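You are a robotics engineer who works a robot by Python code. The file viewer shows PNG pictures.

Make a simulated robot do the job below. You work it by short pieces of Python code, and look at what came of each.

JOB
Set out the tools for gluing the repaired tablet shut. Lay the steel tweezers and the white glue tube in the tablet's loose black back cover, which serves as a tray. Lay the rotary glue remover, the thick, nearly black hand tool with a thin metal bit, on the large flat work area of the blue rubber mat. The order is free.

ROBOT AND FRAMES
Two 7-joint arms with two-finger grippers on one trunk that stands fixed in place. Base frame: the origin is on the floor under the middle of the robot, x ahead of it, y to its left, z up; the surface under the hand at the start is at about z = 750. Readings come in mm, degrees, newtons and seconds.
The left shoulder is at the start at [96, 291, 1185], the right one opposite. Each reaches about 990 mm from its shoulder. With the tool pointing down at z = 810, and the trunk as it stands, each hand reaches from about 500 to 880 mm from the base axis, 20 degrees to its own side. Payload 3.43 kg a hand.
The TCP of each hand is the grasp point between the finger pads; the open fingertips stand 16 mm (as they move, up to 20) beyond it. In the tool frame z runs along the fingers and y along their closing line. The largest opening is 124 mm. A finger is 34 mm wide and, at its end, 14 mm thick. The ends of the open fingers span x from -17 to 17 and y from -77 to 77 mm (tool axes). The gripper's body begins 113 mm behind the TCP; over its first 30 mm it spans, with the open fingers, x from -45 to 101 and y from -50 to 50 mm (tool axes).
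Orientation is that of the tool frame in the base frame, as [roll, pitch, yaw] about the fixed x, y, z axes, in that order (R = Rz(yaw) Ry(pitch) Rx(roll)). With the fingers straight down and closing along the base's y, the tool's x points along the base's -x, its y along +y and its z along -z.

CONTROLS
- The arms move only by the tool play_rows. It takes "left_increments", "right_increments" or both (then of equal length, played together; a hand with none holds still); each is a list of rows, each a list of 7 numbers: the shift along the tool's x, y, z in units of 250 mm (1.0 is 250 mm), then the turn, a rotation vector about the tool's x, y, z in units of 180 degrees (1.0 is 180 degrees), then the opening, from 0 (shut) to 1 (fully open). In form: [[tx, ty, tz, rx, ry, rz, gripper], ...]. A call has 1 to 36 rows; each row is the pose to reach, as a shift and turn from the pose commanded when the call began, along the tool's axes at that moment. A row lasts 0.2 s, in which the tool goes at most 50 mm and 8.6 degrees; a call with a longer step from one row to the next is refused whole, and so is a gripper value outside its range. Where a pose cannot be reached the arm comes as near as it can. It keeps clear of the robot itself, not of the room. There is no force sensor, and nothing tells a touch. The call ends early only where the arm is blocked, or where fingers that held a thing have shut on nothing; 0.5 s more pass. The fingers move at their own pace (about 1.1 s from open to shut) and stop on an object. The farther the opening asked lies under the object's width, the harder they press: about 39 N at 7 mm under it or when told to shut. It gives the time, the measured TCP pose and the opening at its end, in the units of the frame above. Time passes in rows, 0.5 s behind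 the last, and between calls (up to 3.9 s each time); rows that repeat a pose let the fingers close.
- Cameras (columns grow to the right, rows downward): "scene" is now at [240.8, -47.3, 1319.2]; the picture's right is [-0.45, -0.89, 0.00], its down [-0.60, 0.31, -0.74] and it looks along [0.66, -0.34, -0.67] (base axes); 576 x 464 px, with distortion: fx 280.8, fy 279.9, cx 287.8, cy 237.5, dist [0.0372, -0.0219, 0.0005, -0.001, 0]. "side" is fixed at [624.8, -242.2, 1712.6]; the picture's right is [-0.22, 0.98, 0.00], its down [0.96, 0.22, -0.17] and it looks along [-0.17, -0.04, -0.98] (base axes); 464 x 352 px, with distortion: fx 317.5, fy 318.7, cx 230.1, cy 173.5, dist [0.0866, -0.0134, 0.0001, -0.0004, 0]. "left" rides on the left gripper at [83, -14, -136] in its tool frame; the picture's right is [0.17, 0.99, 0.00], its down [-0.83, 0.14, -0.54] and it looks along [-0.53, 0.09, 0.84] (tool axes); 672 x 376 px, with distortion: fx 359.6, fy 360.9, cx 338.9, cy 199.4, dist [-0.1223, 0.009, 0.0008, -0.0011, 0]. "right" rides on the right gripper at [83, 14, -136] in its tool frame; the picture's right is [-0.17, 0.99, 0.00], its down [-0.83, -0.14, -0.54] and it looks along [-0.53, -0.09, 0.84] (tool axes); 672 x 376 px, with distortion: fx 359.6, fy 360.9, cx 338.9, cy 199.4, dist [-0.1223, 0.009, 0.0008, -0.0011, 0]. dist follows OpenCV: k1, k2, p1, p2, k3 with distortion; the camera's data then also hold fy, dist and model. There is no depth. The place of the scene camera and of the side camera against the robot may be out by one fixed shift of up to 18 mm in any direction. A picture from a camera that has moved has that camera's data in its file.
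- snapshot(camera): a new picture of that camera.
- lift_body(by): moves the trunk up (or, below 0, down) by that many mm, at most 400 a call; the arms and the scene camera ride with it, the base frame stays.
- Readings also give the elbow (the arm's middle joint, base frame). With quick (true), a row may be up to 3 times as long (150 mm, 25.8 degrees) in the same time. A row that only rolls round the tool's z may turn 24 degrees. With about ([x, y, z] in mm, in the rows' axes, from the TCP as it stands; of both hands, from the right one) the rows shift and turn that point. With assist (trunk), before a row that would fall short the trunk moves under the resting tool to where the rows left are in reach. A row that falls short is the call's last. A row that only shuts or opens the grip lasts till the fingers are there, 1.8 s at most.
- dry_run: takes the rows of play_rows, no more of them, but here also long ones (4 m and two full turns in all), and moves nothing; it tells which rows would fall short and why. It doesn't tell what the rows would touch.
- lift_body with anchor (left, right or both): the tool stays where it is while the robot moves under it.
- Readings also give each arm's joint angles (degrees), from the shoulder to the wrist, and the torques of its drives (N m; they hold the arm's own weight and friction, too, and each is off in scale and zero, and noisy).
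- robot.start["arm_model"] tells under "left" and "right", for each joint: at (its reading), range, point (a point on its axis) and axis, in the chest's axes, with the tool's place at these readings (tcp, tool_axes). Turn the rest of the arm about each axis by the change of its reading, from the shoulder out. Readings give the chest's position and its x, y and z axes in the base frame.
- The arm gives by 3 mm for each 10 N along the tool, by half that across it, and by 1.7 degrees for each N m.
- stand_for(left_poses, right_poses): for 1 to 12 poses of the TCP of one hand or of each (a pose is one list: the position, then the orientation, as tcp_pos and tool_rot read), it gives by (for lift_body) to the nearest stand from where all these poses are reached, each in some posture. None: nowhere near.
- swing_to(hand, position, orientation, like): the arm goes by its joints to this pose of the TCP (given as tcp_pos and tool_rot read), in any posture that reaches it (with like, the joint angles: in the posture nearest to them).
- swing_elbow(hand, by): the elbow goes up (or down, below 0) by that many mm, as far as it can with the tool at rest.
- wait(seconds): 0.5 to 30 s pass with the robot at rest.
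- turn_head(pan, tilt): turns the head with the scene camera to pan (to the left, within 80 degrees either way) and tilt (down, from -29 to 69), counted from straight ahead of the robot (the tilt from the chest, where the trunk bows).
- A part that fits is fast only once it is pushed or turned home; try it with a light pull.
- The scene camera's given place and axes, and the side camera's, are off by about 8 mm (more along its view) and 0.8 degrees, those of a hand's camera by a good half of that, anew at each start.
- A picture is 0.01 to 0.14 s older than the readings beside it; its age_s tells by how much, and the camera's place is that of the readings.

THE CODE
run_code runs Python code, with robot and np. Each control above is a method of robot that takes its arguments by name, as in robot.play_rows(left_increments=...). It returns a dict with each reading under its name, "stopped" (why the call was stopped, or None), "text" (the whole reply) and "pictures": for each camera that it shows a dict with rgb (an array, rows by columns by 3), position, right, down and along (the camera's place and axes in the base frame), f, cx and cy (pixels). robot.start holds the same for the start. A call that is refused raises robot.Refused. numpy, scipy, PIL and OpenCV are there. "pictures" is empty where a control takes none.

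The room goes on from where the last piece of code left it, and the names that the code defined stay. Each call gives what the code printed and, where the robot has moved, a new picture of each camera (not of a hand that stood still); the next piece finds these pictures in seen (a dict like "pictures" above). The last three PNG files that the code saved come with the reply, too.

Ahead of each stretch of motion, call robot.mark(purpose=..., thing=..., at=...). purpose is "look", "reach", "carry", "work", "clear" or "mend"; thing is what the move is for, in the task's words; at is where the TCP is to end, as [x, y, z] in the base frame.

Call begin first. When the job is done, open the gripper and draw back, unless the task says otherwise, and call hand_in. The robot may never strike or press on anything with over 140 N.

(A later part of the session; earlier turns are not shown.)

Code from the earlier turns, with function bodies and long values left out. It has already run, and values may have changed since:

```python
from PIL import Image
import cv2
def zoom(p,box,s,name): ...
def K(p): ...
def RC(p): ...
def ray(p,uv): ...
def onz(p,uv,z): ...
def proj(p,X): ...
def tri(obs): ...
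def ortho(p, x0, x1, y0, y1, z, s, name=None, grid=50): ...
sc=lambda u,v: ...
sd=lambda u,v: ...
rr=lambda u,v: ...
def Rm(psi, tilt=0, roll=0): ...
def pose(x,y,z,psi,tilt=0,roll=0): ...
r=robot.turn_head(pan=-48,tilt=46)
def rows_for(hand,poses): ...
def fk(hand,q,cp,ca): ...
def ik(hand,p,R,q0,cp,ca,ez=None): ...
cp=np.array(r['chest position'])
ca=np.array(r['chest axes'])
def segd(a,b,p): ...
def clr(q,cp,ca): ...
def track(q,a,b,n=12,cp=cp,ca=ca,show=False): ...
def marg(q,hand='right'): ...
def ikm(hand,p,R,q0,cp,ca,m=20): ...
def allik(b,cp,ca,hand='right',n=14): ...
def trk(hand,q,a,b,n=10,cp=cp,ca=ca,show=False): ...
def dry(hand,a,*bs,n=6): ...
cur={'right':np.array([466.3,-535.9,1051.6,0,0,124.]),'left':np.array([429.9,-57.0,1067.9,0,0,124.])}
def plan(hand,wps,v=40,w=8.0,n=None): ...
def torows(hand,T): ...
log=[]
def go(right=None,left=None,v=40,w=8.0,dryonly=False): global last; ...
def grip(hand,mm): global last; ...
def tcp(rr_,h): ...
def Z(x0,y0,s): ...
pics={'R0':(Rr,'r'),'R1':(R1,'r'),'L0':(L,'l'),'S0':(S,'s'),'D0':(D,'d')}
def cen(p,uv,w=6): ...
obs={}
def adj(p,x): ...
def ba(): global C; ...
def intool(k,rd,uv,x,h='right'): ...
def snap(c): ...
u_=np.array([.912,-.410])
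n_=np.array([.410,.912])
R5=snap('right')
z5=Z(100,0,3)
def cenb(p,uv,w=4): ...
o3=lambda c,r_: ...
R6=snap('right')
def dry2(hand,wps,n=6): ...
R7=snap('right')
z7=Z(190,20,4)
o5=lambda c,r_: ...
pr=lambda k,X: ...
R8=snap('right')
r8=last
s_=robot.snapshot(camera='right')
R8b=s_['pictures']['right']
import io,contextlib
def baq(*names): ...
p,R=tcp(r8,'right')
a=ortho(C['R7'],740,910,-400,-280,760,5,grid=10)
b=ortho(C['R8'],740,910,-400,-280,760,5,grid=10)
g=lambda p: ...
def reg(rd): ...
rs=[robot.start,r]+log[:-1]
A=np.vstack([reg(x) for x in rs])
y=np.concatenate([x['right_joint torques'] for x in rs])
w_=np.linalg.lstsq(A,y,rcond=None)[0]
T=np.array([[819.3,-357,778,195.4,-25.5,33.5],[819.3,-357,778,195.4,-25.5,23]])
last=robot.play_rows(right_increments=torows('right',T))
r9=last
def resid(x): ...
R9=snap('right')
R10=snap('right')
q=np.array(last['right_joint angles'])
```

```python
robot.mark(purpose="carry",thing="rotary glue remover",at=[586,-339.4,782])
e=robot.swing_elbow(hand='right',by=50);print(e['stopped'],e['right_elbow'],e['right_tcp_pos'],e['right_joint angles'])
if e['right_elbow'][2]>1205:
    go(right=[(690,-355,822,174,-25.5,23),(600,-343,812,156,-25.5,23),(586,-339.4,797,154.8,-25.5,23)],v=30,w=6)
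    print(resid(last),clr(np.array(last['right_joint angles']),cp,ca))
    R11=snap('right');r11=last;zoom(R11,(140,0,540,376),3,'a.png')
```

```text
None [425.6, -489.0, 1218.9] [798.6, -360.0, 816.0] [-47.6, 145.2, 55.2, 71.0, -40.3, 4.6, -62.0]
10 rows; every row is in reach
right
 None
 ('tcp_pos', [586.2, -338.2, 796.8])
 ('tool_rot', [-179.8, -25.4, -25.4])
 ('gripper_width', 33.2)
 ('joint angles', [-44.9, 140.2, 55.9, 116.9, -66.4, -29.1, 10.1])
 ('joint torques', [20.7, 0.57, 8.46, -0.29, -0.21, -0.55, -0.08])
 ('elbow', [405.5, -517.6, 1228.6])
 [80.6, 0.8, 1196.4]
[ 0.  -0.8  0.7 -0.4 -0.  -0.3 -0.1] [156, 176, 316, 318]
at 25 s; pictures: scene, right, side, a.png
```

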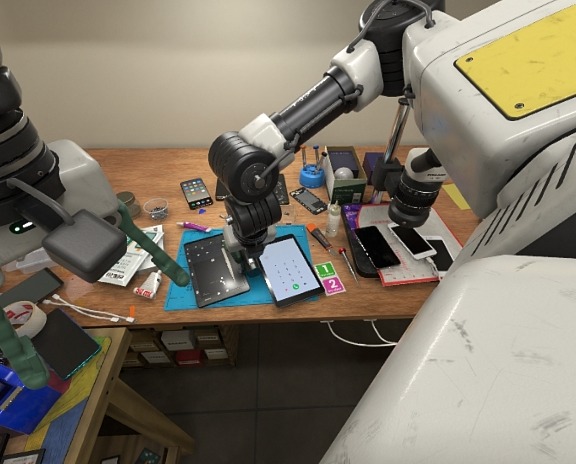

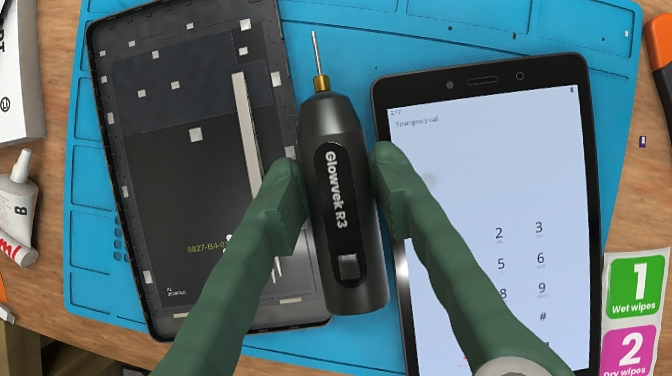

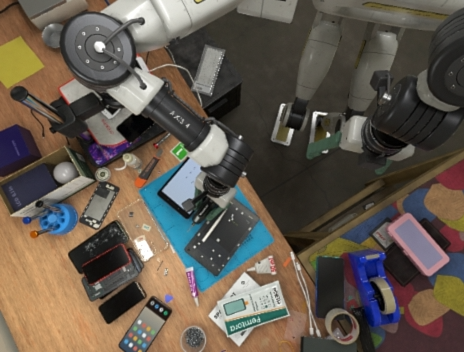

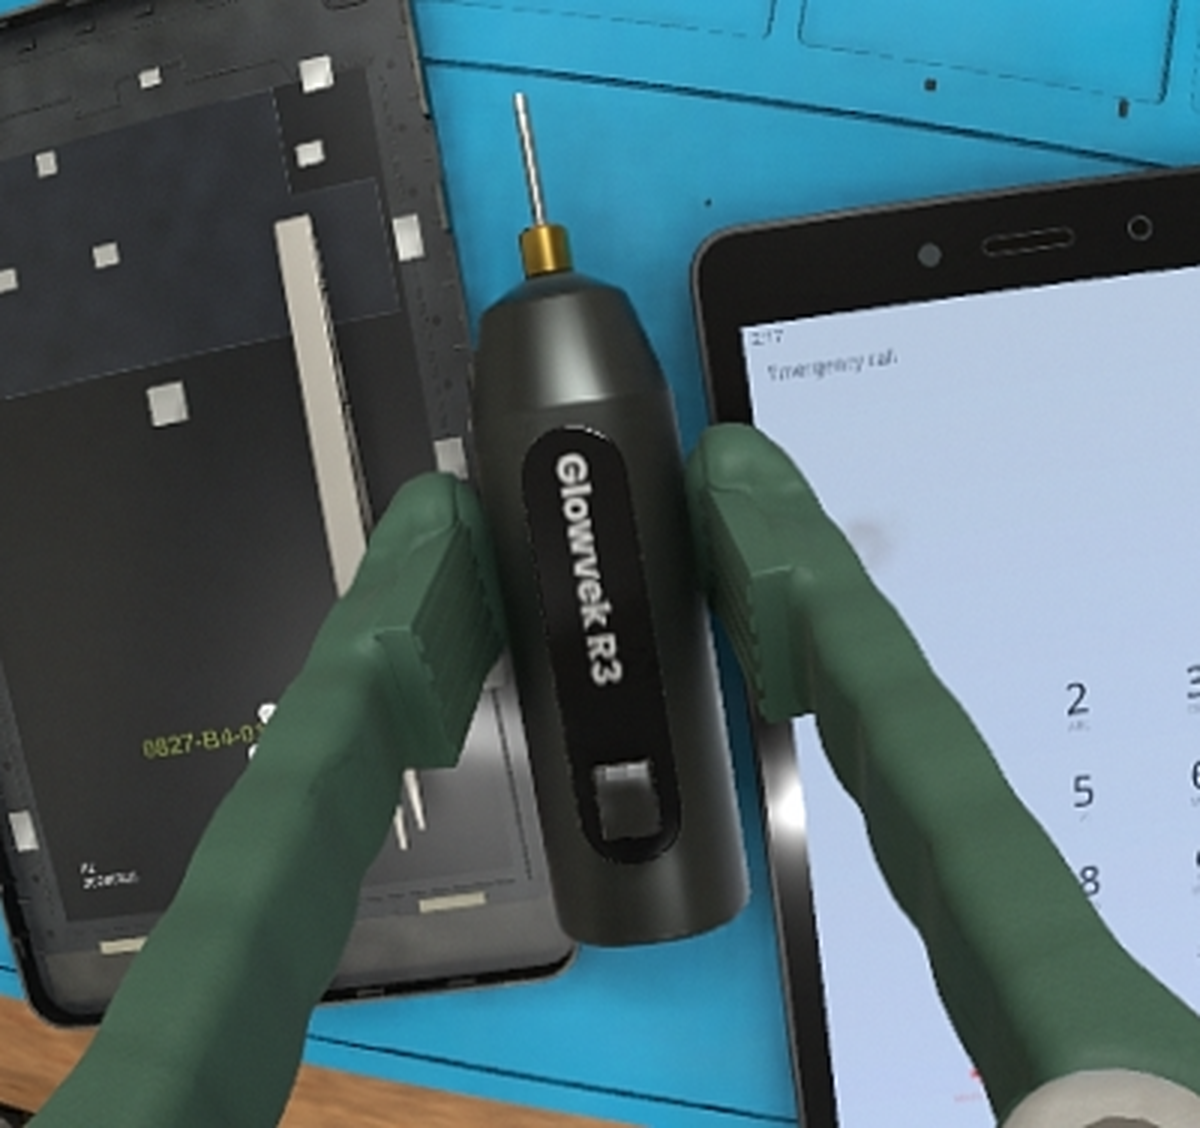

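```python
z11=Z(140,0,3);pics['R11']=(R11,'r');pics['R9']=(R9,'r');z9=Z(190,20,3.8)
for k in ('ptip','btip'): obs.pop(k,None)
for k in ('sw','G'): obs[k].pop('R8',None)
for nm,a in [('cdot',(167,404)),('c1',(106,255)),('c7',(149,77)),('c8',(315,74))]: obs[nm]['R11']=z11(*a)
obs['c6']['R11']=cenb(R11,(124,192),7);obs['c2']['R11']=cenb(R11,(142,93),7);obs['c3']['R11']=cenb(R11,(131,43),6)
obs['three']['R11']=cen(R11,(538,228),9);obs['hash']['R11']=cen(R11,(543,317),9)
for nm,a in [('pg',(796,191)),('pw',(899,245)),('pb',(1002,300)),('pgr',(1105,356))]: obs[nm]['R9']=z9(*a)
obs['c7']['R9']=cenb(R9,(258,358),6);obs['c9']['R9']=cenb(R9,(169,310),6)
obs['mdot']={'R11':z11(708,203),'R5':z5(1145,211),'R6':cen(R6,(493,77),4)}
baq('pg','sw','G','cdot','mdot','pick','hash','pA')
off=np.array([85,14.5,-139.3])
p9=C['R9']['position']-tcp(r9,'right')[1].apply(off);p11=C['R11']['position']-tcp(r11,'right')[1].apply(off);print(p9,p11)
za_=766.5+p11[2]-p9[2]
for uv in ((519,93),(545,250),(472,400),(670,385),(560,925),(751,890)):
    X=onz(C['R11'],z11(*uv),za_);print(X.round(1),'off lane centre',((X[:2]-[591.3,-341.9])@[.426,.905]).round(1))
for uv in ((412,20),(470,320),(574,950),(697,330),(762,800),(800,1100)):
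    X=onz(C['R11'],z11(*uv),758);print(X.round(1),'edge',((X[:2]-[591.3,-341.9])@[.426,.905]).round(1))
```

```text
{'d': [-5.88, 3.44, 6.14, -0.14, 0.36, 0.43], 'l': [0.83, 0.47, 2.33, 0.05, -0.37, -0.02], 'r': [0.03, -0.88, -3.18, -0.11, 0.14, -0.49], 's': [3.63, -2.36, -14.52, 0.3, 0.06, 0.26]} rms 0.47
hash [ 455.5 -394.4  759.5] [0.5 0.6 1.6] 0.2
pA [ 437.5 -490.7  750.8] [0.6 0.6 1.9] 0.4
cdot [ 660.9 -282.5  754.1] [0.6 0.7 1.7] 0.3
pg [ 882.3 -376.6  760.1] [1.  0.7 2.4] 0.1
pick [ 845.5 -381.   751.5] [0.9 0.7 2.3] 0.3
sw [ 788.5 -364.9  786.7] [0.8 0.7 1.9] 0.3
G [ 838.9 -350.5  783.7] [0.9 0.7 2.2] 0.1
mdot [ 631.  -391.   752.1] [0.7 0.6 1.7] 0.7
[ 819.61450054 -355.43184764  780.11779263] [ 585.36170168 -338.87676318  797.68674609]
[ 657.4 -371.6  784.1] off lane centre 1.3
[ 634.2 -360.7  784.1] off lane centre 1.2
[ 621.3 -337.3  784.1] off lane centre 17.0
[ 605.  -365.1  784.1] off lane centre -15.2
[ 539.5 -298.3  784.1] off lane centre 17.4
[ 527.  -329.5  784.1] off lane centre -16.2
[ 690.1 -364.9  758. ] edge 21.3
[ 637.7 -342.1  758. ] edge 19.6
[ 525.5 -288.5  758. ] edge 20.3
[ 612.  -375.7  758. ] edge -21.7
[ 531.3 -336.8  758. ] edge -20.9
[ 472.8 -308.7  758. ] edge -20.4
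at 25 s; pictures: none, as the robot has not moved
```

```python
robot.mark(purpose="carry",thing="rotary glue remover",at=[585.5,-340.4,781.3])
go(right=[(585.5,-340.4,781.3,154.8,-25.5,23)],v=8)
print(resid(last))
R12=snap('right')
if cur['right'][2]<783:
    robot.mark(purpose="clear",thing="rotary glue remover",at=[585.5,-340.4,781.3])
    grip('right',43);print(resid(last))
R13=snap('right');r13=last;zoom(R13,(140,0,540,376),3,'a.png')
ims=[ortho(C[k],650,790,-210,-70,765,4,grid=10) for k in ('D0','R7','L0','R0','R5','R11')]
Image.fromarray(np.vstack([np.hstack(ims[:3]),np.hstack(ims[3:])])).save('b.png')
```

```text
4 rows; every row is in reach
right
 None
 ('tcp_pos', [586.7, -340.3, 782.6])
 ('tool_rot', [-179.8, -25.6, -25.2])
 ('gripper_width', 33.2)
 ('joint angles', [-46.5, 140.4, 55.0, 115.8, -64.5, -30.7, 9.0])
 ('joint torques', [20.51, 1.48, 7.59, 0.78, -0.1, -0.29, -0.03])
 ('elbow', [407.0, -517.4, 1219.0])
 [80.6, 0.7, 1196.3]
[-0.2  0.3 -0.1  0.5  0.  -0.1 -0. ]
None [586.0, -340.3, 781.8] [179.9, -25.7, -25.2] 42.7 [20.08, 1.14, 6.89, -0.42, -0.03, -0.36, -0.03]
[-0.7 -0.1 -0.8 -0.7  0.1 -0.1 -0. ]
at 27 s; pictures: scene, right, side, a.png, b.png
```

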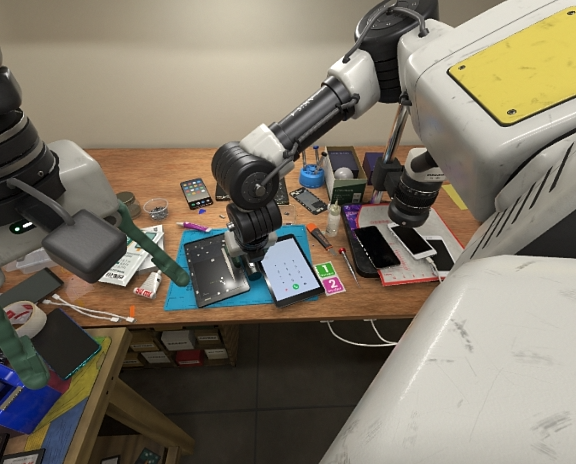

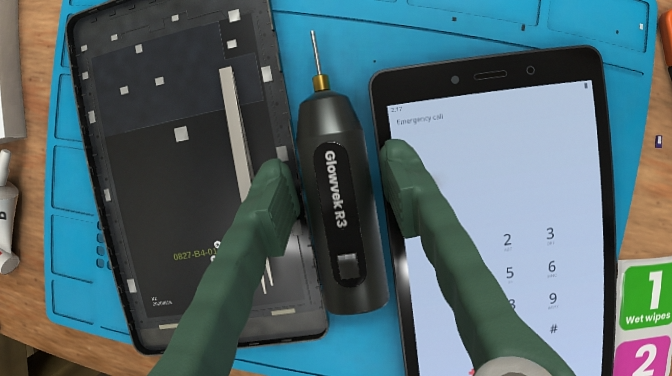

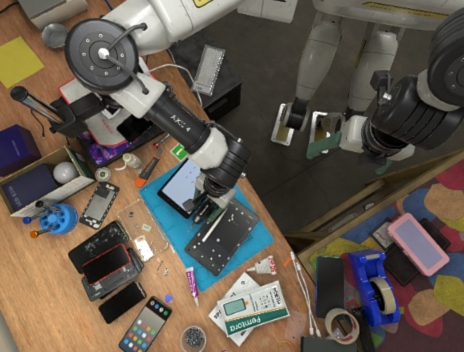

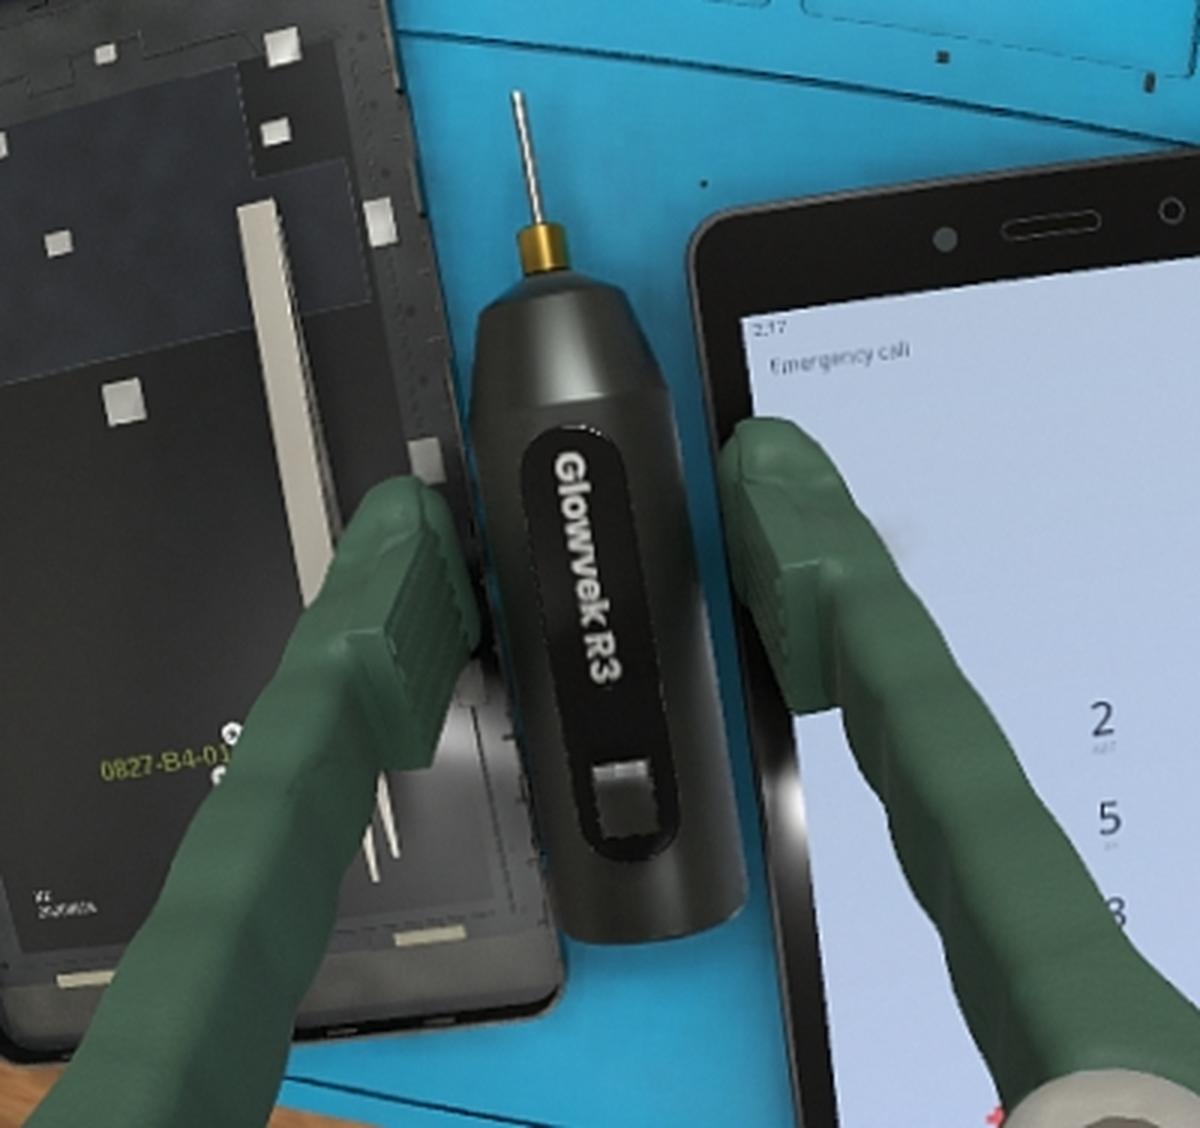

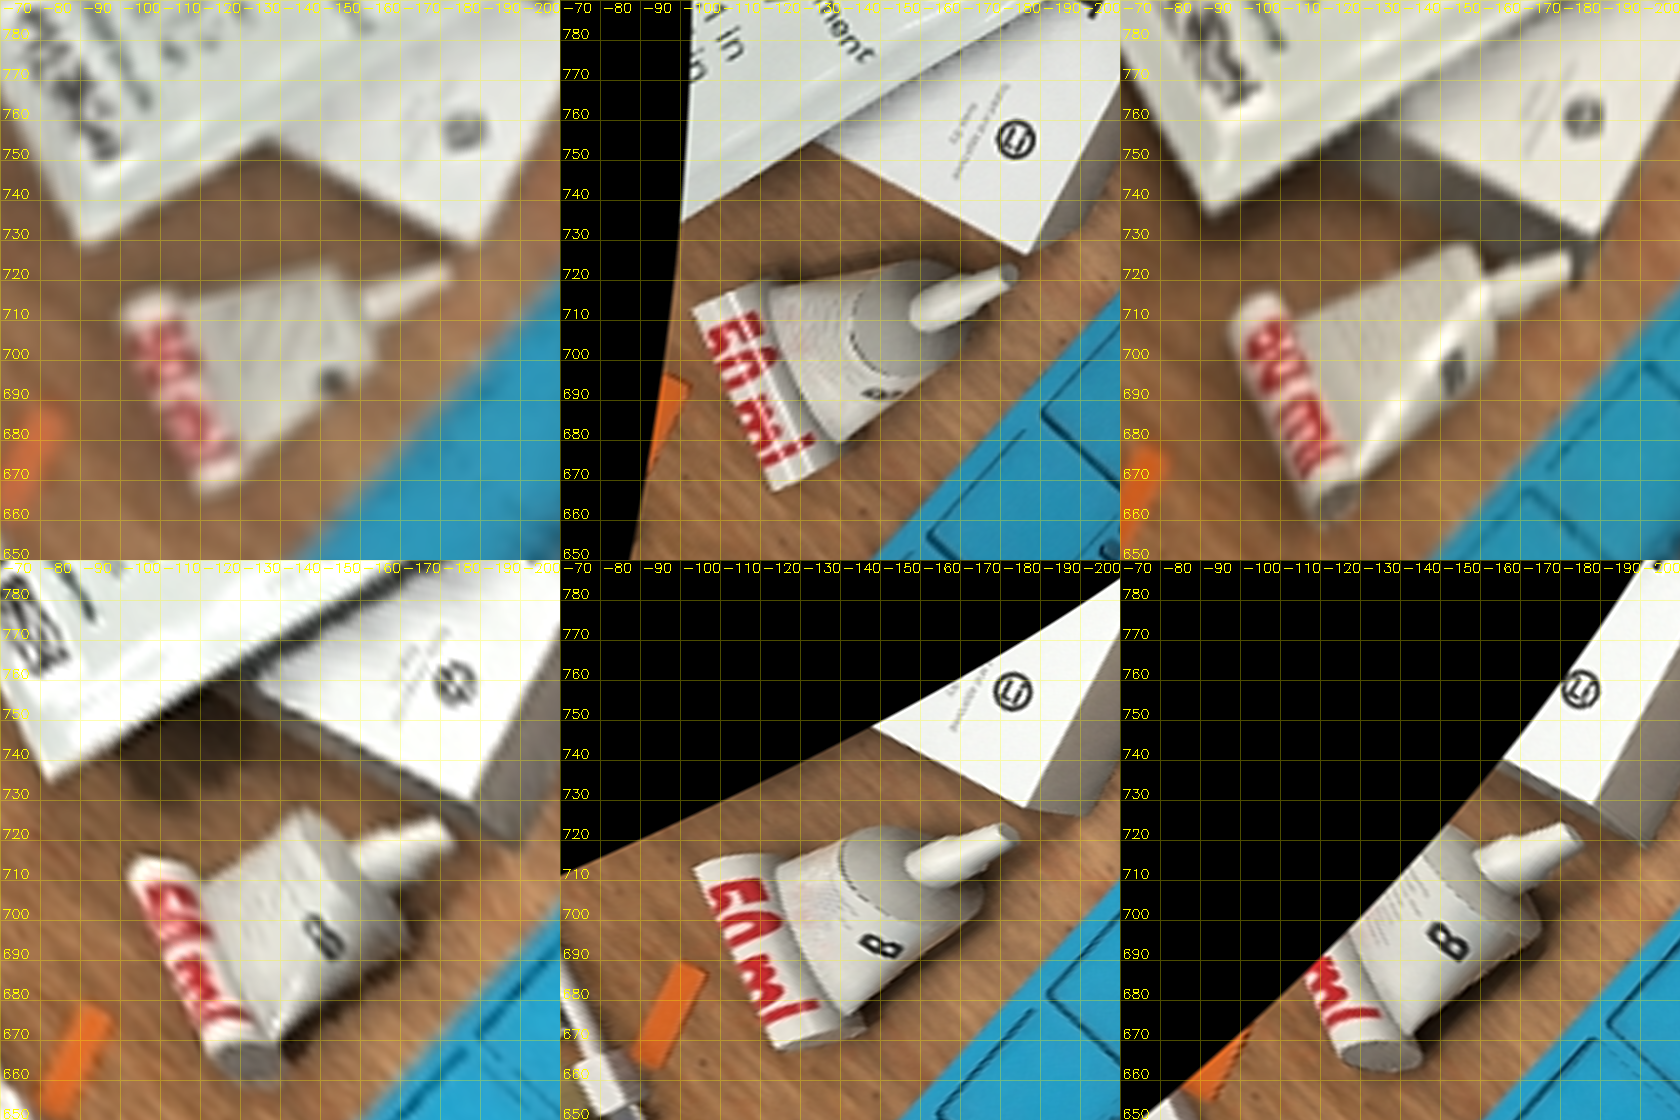

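```python
robot.mark(purpose="clear",thing="rotary glue remover",at=[555,-415,930])
go(right=[(578,-337.5,822,154.8,-25.5,50),(555,-415,930,150,-15,124)],v=36)
print(clr(np.array(last['right_joint angles']),cp,ca))
robot.mark(purpose="reach",thing="white glue tube",at=[697,-127.5,818])
go(left=[(585,-70,935,68,-19,80),(697,-127.5,818,113.8,-35,50)],v=40,w=8)
L1=snap('left');l1=last;zoom(L1,(190,20,490,320),4,'a.png')
```

```text
7 rows; every row is in reach
right
 None
 ('tcp_pos', [555.5, -415.3, 929.7])
 ('tool_rot', [-180.0, -14.9, -29.8])
 ('gripper_width', 123.6)
 ('joint angles', [-18.6, 128.5, 48.9, 119.2, -70.7, -0.4, 1.7])
 ('joint torques', [17.28, 7.35, 8.34, -2.85, -0.05, -0.33, 0.02])
 ('elbow', [316.8, -575.8, 1325.9])
 [79.1, -0.2, 1196.1]
[213, 225, 265, 259]
17 rows; every row is in reach
left
 None
 ('tcp_pos', [698.2, -128.1, 818.1])
 ('tool_rot', [179.8, -35.1, -65.8])
 ('gripper_width', 51.8)
 ('joint angles', [116.6, 2.1, -97.2, 65.6, -45.1, -1.3, -93.9])
 ('joint torques', [18.11, -1.52, 12.75, 1.44, 1.16, 0.16, -0.08])
 ('elbow', [477.3, 273.7, 1134.6])
 [78.4, 0.8, 1195.9]
at 33 s; pictures: scene, right, left, side, a.png
```

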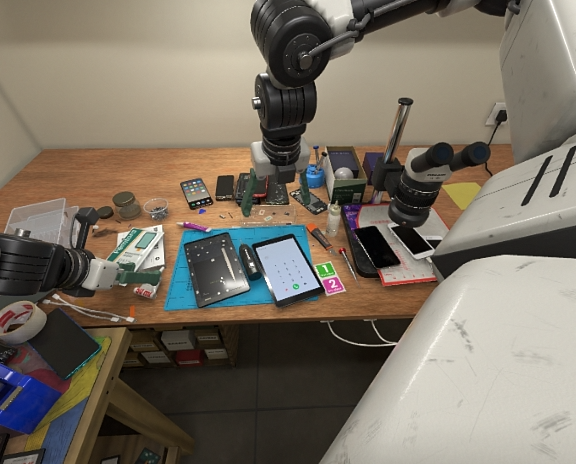

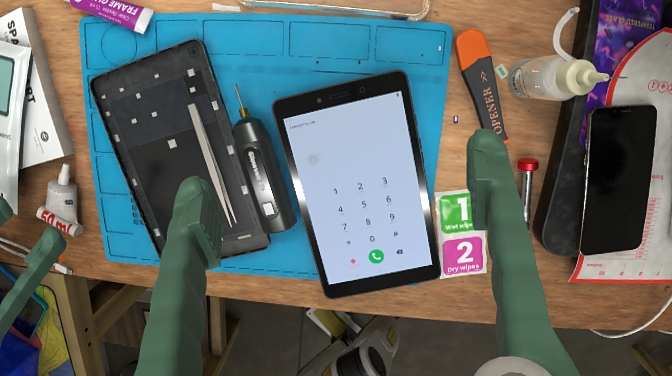

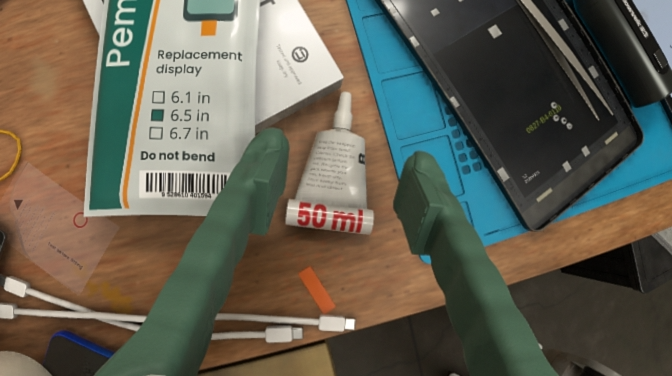

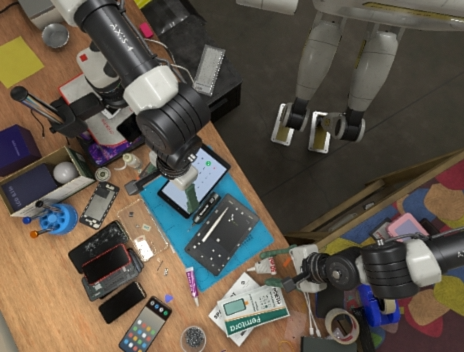

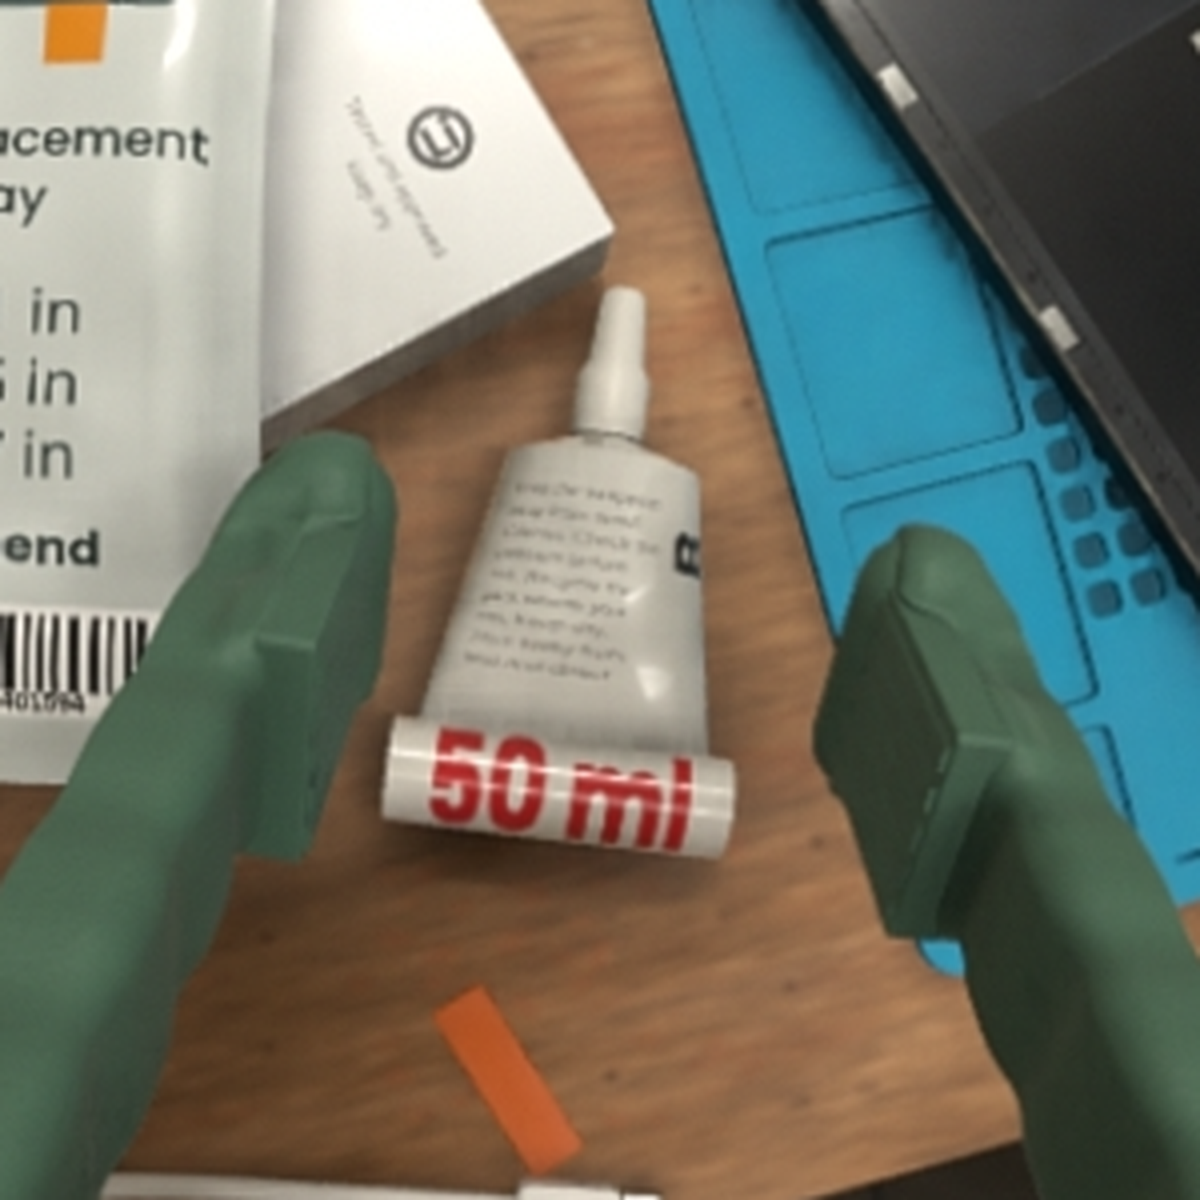

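```python
pics['L1']=(L1,'l');R14=seen['right'];pics['R14']=(R14,'r')
obs['cdot']['L1']=cenb(L1,(494,31),10);obs['c6']['L1']=z7(1058,327);obs['c2']['L1']=cenb(L1,(435,12),6);obs['c4']['L1']=cenb(L1,(562,155),6);obs['c5']['L1']=cenb(L1,(588,149),6)
obs['cdot']['R14']=cenb(R14,(172,144),6);obs['c6']['R14']=cenb(R14,(130,177),5);obs['c8']['R14']=cenb(R14,(191,72),6)
for nm,a in [('star',(348,243)),('hash',(396,234)),('one',(336,191)),('bs',(400,252)),('three',(385,181)),('cross',(353,261))]: obs[nm]['R14']=cen(R14,a,7)
obs['li']={'L1':z7(440,138),'R7':cen(R7,(85,220),9),'R5':cen(R5,(14,112),11),'R14':cen(R14,(43,136),7)}
baq('cdot','li','c6','c4','mdot')
p,R=tcp(l1,'left');print(R.inv().apply(C['L1']['position']-p),intool('L1',l1,z7(312,645),14,'left'),intool('L1',l1,z7(957,738),14,'left'),intool('L1',l1,z7(302,860),-14,'left'),intool('L1',l1,z7(888,933),-14,'left'))
ax=np.array([np.cos(np.radians(-66.2)),np.sin(np.radians(-66.2))]);lt=np.array([-ax[1],ax[0]])
for nm,uv,z in [('rollL',(387,768),758),('rollR',(733,808),758),('bodyL',(422,712),759),('bodyR',(708,752),759),('shL',(508,453),764),('shR',(700,472),764),('tip',(626,288),765),('box1',(613,231),766),('box2',(265,420),766),('pouch',(260,440),770),('pouch',(270,100),770),('mat',(835,640),752)]:
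    X=onz(C['L1'],z7(*uv),z);d=X[:2]-[692,-116];print(nm,X.round(1),round(d@ax,1),round(d@lt,1))
ortho(C['L1'],650,790,-210,-70,761,6,'a.png',grid=10)
ortho(C['R14'],500,780,-400,-150,754,4,'b.png',grid=10)
```

```text
{'d': [-5.78, 3.22, 6.41, -0.13, 0.41, 0.41], 'l': [-0.58, 3.12, 3.35, -0.03, -0.26, -0.22], 'r': [0.42, -0.46, -4.44, -0.08, 0.16, -0.51], 's': [4.51, -2.86, -13.29, 0.24, 0.04, 0.19]} rms 0.47
cdot [ 660.9 -283.   755.9] [0.5 0.5 1.3] 0.3
c4 [ 569.8 -231.8  756.1] [0.6 0.6 1.4] 0.4
c6 [ 661.  -222.2  755.6] [0.5 0.6 1.3] 0.3
mdot [ 630.9 -391.4  753.7] [0.6 0.6 1.4] 0.7
li [ 755.9 -187.1  769.7] [0.6 0.6 1.3] 0.4
[  77.78216903  -14.59349179 -133.04145953] [ 14.  -27.8 -26.3] [ 14.   29.4 -27.1] [-14.  -28.1 -20.8] [-14.  32. -21.]
rollL [ 714.5 -106.   758. ] -0.0 24.6
rollR [ 667.3 -127.9  758. ] 1.0 -27.4
bodyL [ 714.4 -115.7  759. ] 8.8 20.6
bodyR [ 675.1 -133.   759. ] 8.7 -22.4
shL [ 723.6 -154.2  764. ] 47.6 13.5
shR [ 698.2 -167.1  764. ] 49.3 -14.9
tip [ 721.9 -184.5  765. ] 74.7 -0.3
box1 [ 728.  -190.5  766. ] 82.7 2.8
box2 [ 755.3 -139.1  766. ] 46.7 48.6
pouch [ 753.4 -135.8  770. ] 42.9 48.2
pouch [ 779.5 -178.5  770. ] 92.5 54.8
mat [ 665.8 -159.4  752. ] 29.1 -41.4
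at 33 s; pictures: a.png, b.png
```

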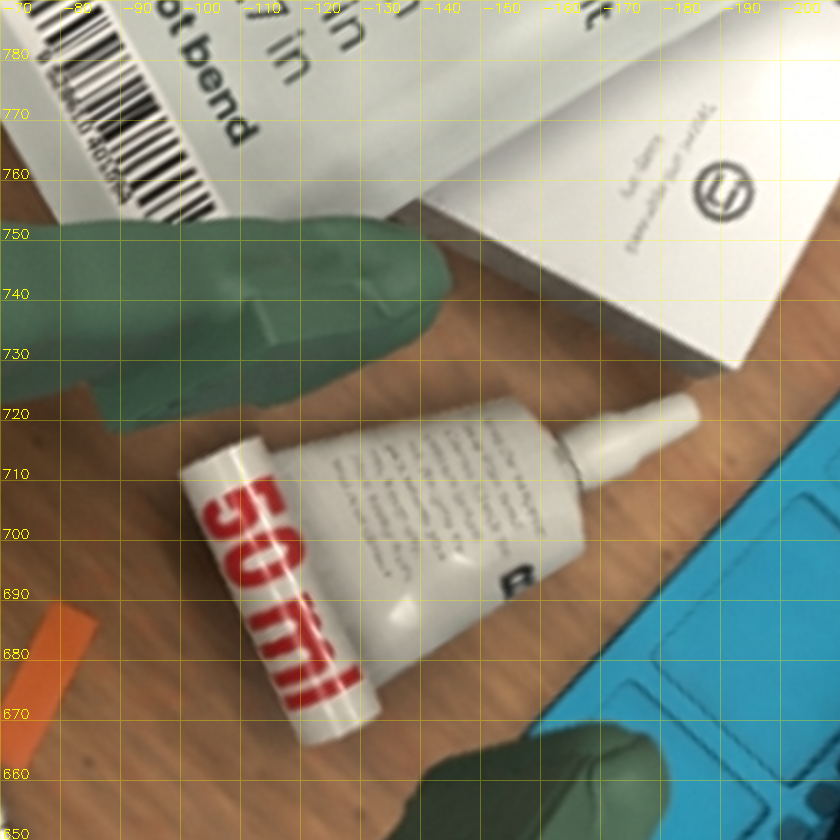

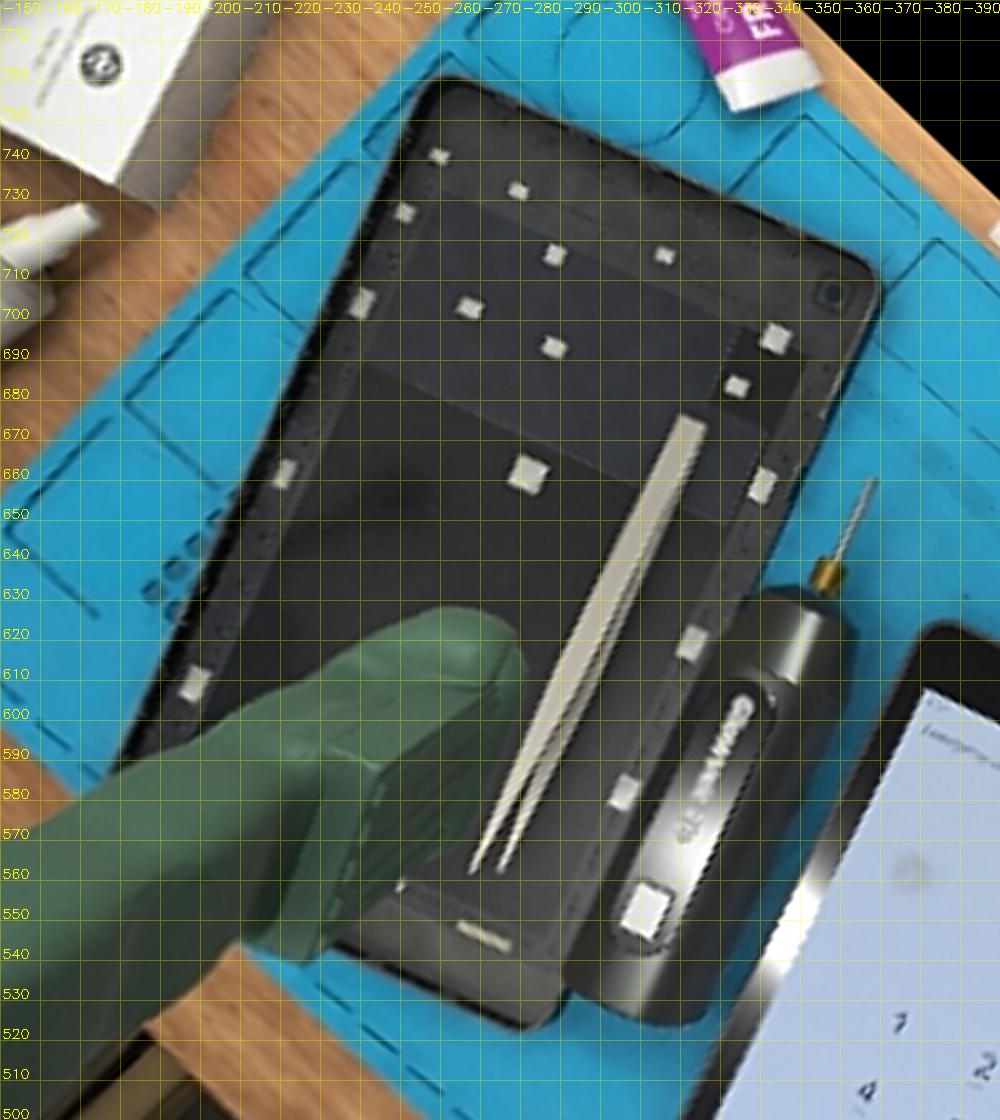

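```python
g_=np.array([692,-116.])+31*ax-0.6*lt;print(g_)
robot.mark(purpose="reach",thing="white glue tube",at=[g_[0],g_[1],776.8])
m_=np.array([692,-116.])+23*ax-0.6*lt
go(left=[(m_[0],m_[1],797,114.3,-35,46),(g_[0],g_[1],776.8,114.3,-35,46)],v=14)
L2=snap('left');l2=last
if abs(last['left_tcp_pos'][2]-776.8)<3:
    grip('left',32)
L3=snap('left');l3=last
zoom(L2,(220,50,460,310),4,'a.png');zoom(L3,(220,50,460,310),4,'b.png')
zoom(snap('right'),(0,130,130,290),6,'c.png')
```

```text
[ 703.96092839 -144.60587688]
5 rows; every row is in reach
left
 None
 ('tcp_pos', [703.9, -146.0, 776.0])
 ('tool_rot', [-179.9, -34.9, -65.9])
 ('gripper_width', 46.7)
 ('joint angles', [113.0, -2.5, -99.6, 57.0, -41.7, 0.0, -97.3])
 ('joint torques', [17.44, -1.42, 11.54, 1.61, 1.12, 0.14, -0.04])
 ('elbow', [468.1, 244.2, 1107.1])
 [78.4, 0.5, 1195.9]
None [704.7, -144.6, 776.5] [180.0, -34.9, -65.8] 33.6 [17.79, -2.09, 11.92, 0.9, 1.12, 0.15, -0.06]
at 35 s; pictures: scene, left, side, a.png, b.png, c.png
```

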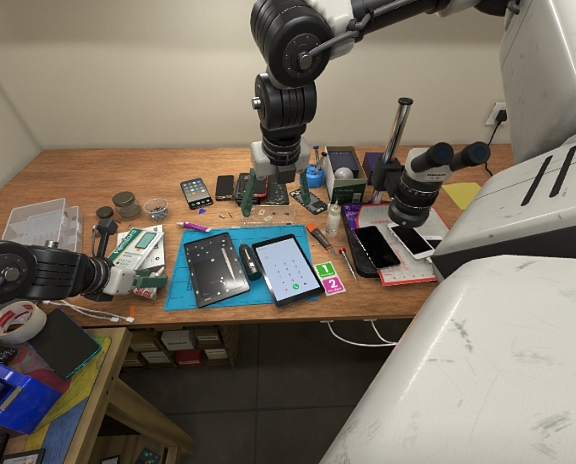

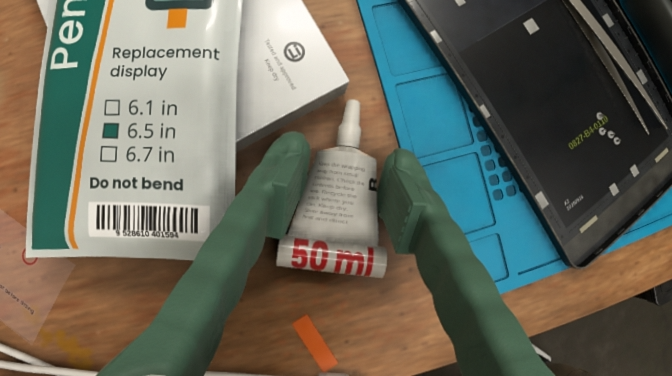

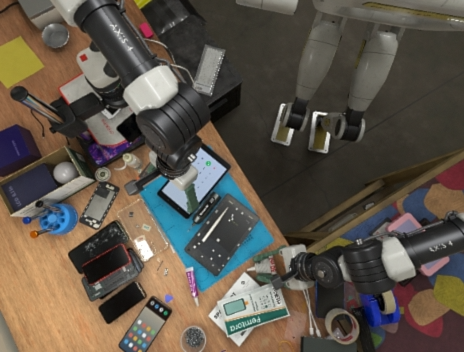

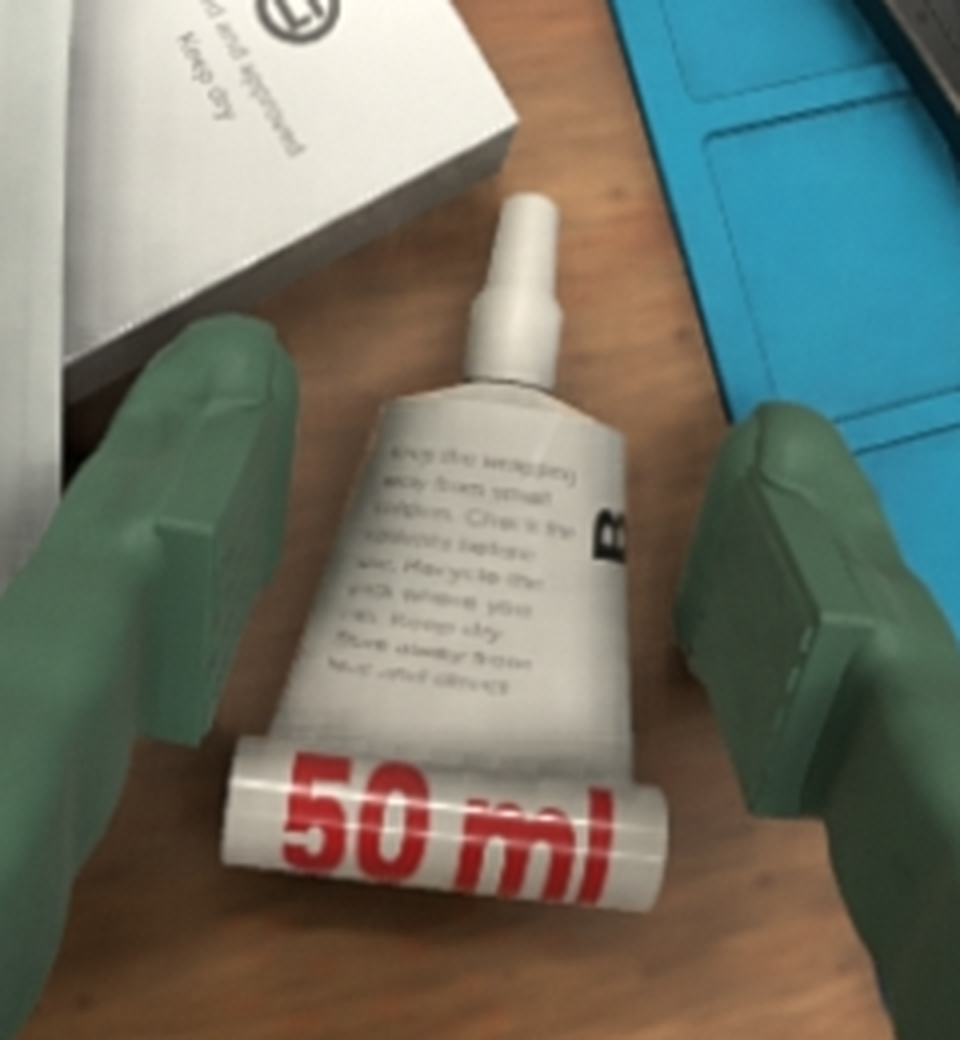

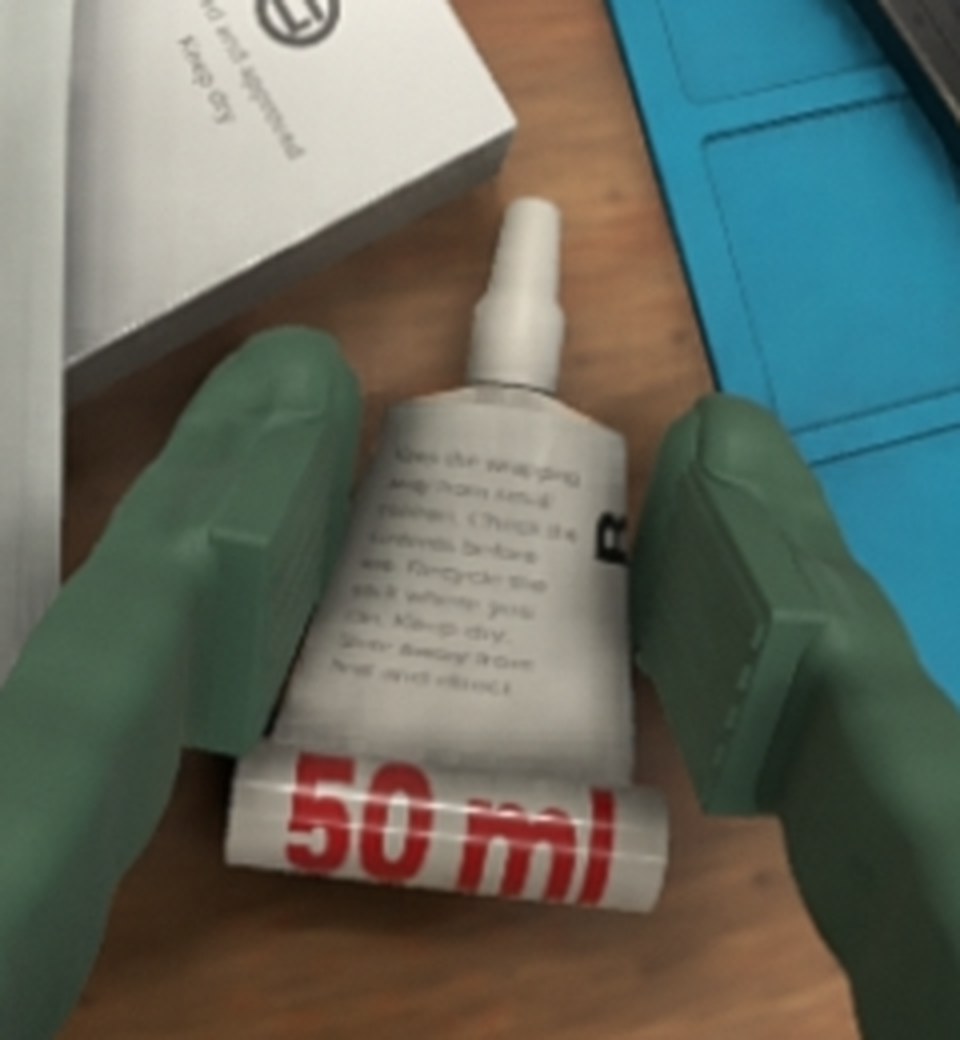

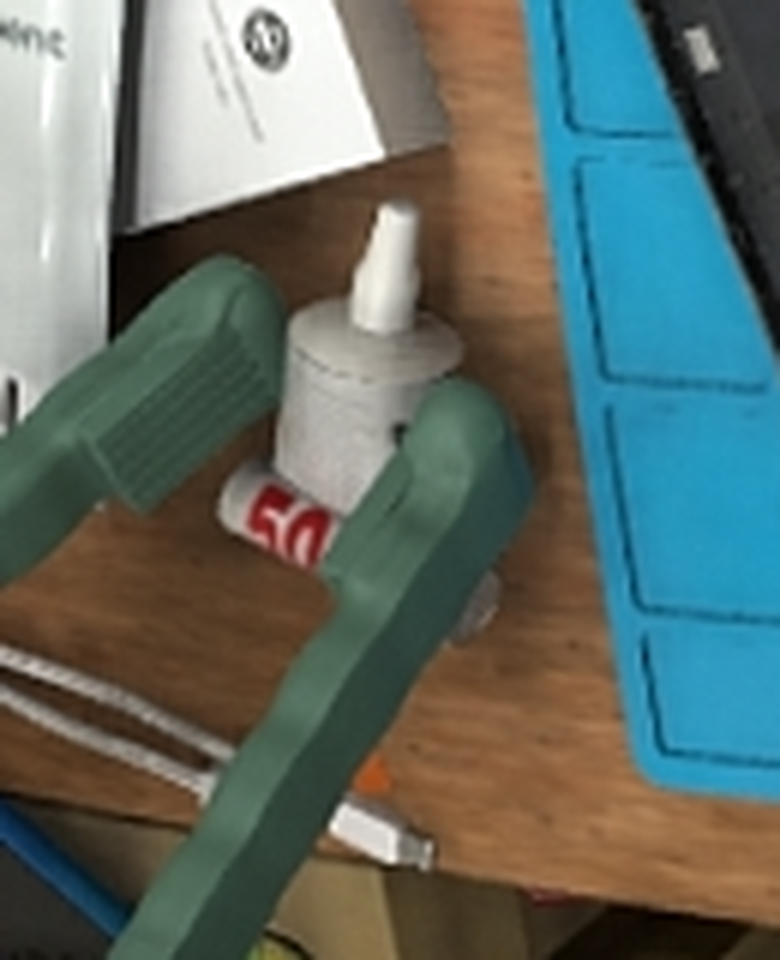

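```python
cc=np.array([640,-276.]);sel=None
for u0,ps in ((12,136),(8,134),(4,133),(0,132)):
    t2=cc+u0*u_+12*n_
    wp=[(702,-142,795,114.3,-35,28),(688,-180,818,120,-35,28),(t2[0],t2[1],797,ps,-35,28)]
    T=plan('left',wp+[(t2[0],t2[1],778,ps,-35,28)],v=22)
    d=robot.dry_run(left_increments=torows('left',T))['text'];print(u0,ps,t2,d[:150])
    if d.startswith('every'): sel=ps;break
if sel:
    robot.mark(purpose="carry",thing="white glue tube",at=[t2[0],t2[1],780])
    cur['left'][5]=28
    T=np.vstack([cur['left'],plan('left',wp,v=22)])
    last=robot.play_rows(left_increments=torows('left',T));cur['left']=T[-1].copy();l4=last
    print(last['text'])
    L4=snap('left');zoom(L4,(140,0,540,376),3,'a.png')
```

```text
12 136 [ 655.864 -269.976] every row is in reach
t: 38.9
left_tcp_pos: [656.8, -271.5, 797.5]
left_tool_rot: [-179.5, -35.0, -44.2]
left_gripper_width: 33.6
left_joint angles: [98.4, -20.8, -70.0, 48.0, -49.3, -42.0, -97.9]
left_joint torques: [14.88, -7.46, 8.71, 8.62, 1.05, 0.13, -0.04]
left_elbow: [415.2, 126.6, 1043.2]
right_tcp_pos: [555.3, -415.2, 929.2]
right_tool_rot: [179.9, -15.1, -29.7]
right_gripper_width: 123.6
right_joint angles: [-18.6, 128.7, 48.9, 119.2, -70.8, -0.5, 1.9]
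right_joint torques: [18.41, 6.46, 8.75, -2.75, 0.05, -0.35, -0.07]
right_elbow: [314.9, -575.4, 1325.2]
left joints allow a turn about the tool's z of: [0.0, 0.0]
trunk travel left (down, up): [-337.0, 254.0]
chest position: [80.2, -0.3, 1196.2]
chest axes: [[0.8295, 0.0, -0.5585], [0.0, 1.0, 0.0001], [0.5585, -0.0001, 0.8295]]
head pan, tilt: [-47.9, 46.0]
at 39 s; pictures: scene, left, side, a.png
```

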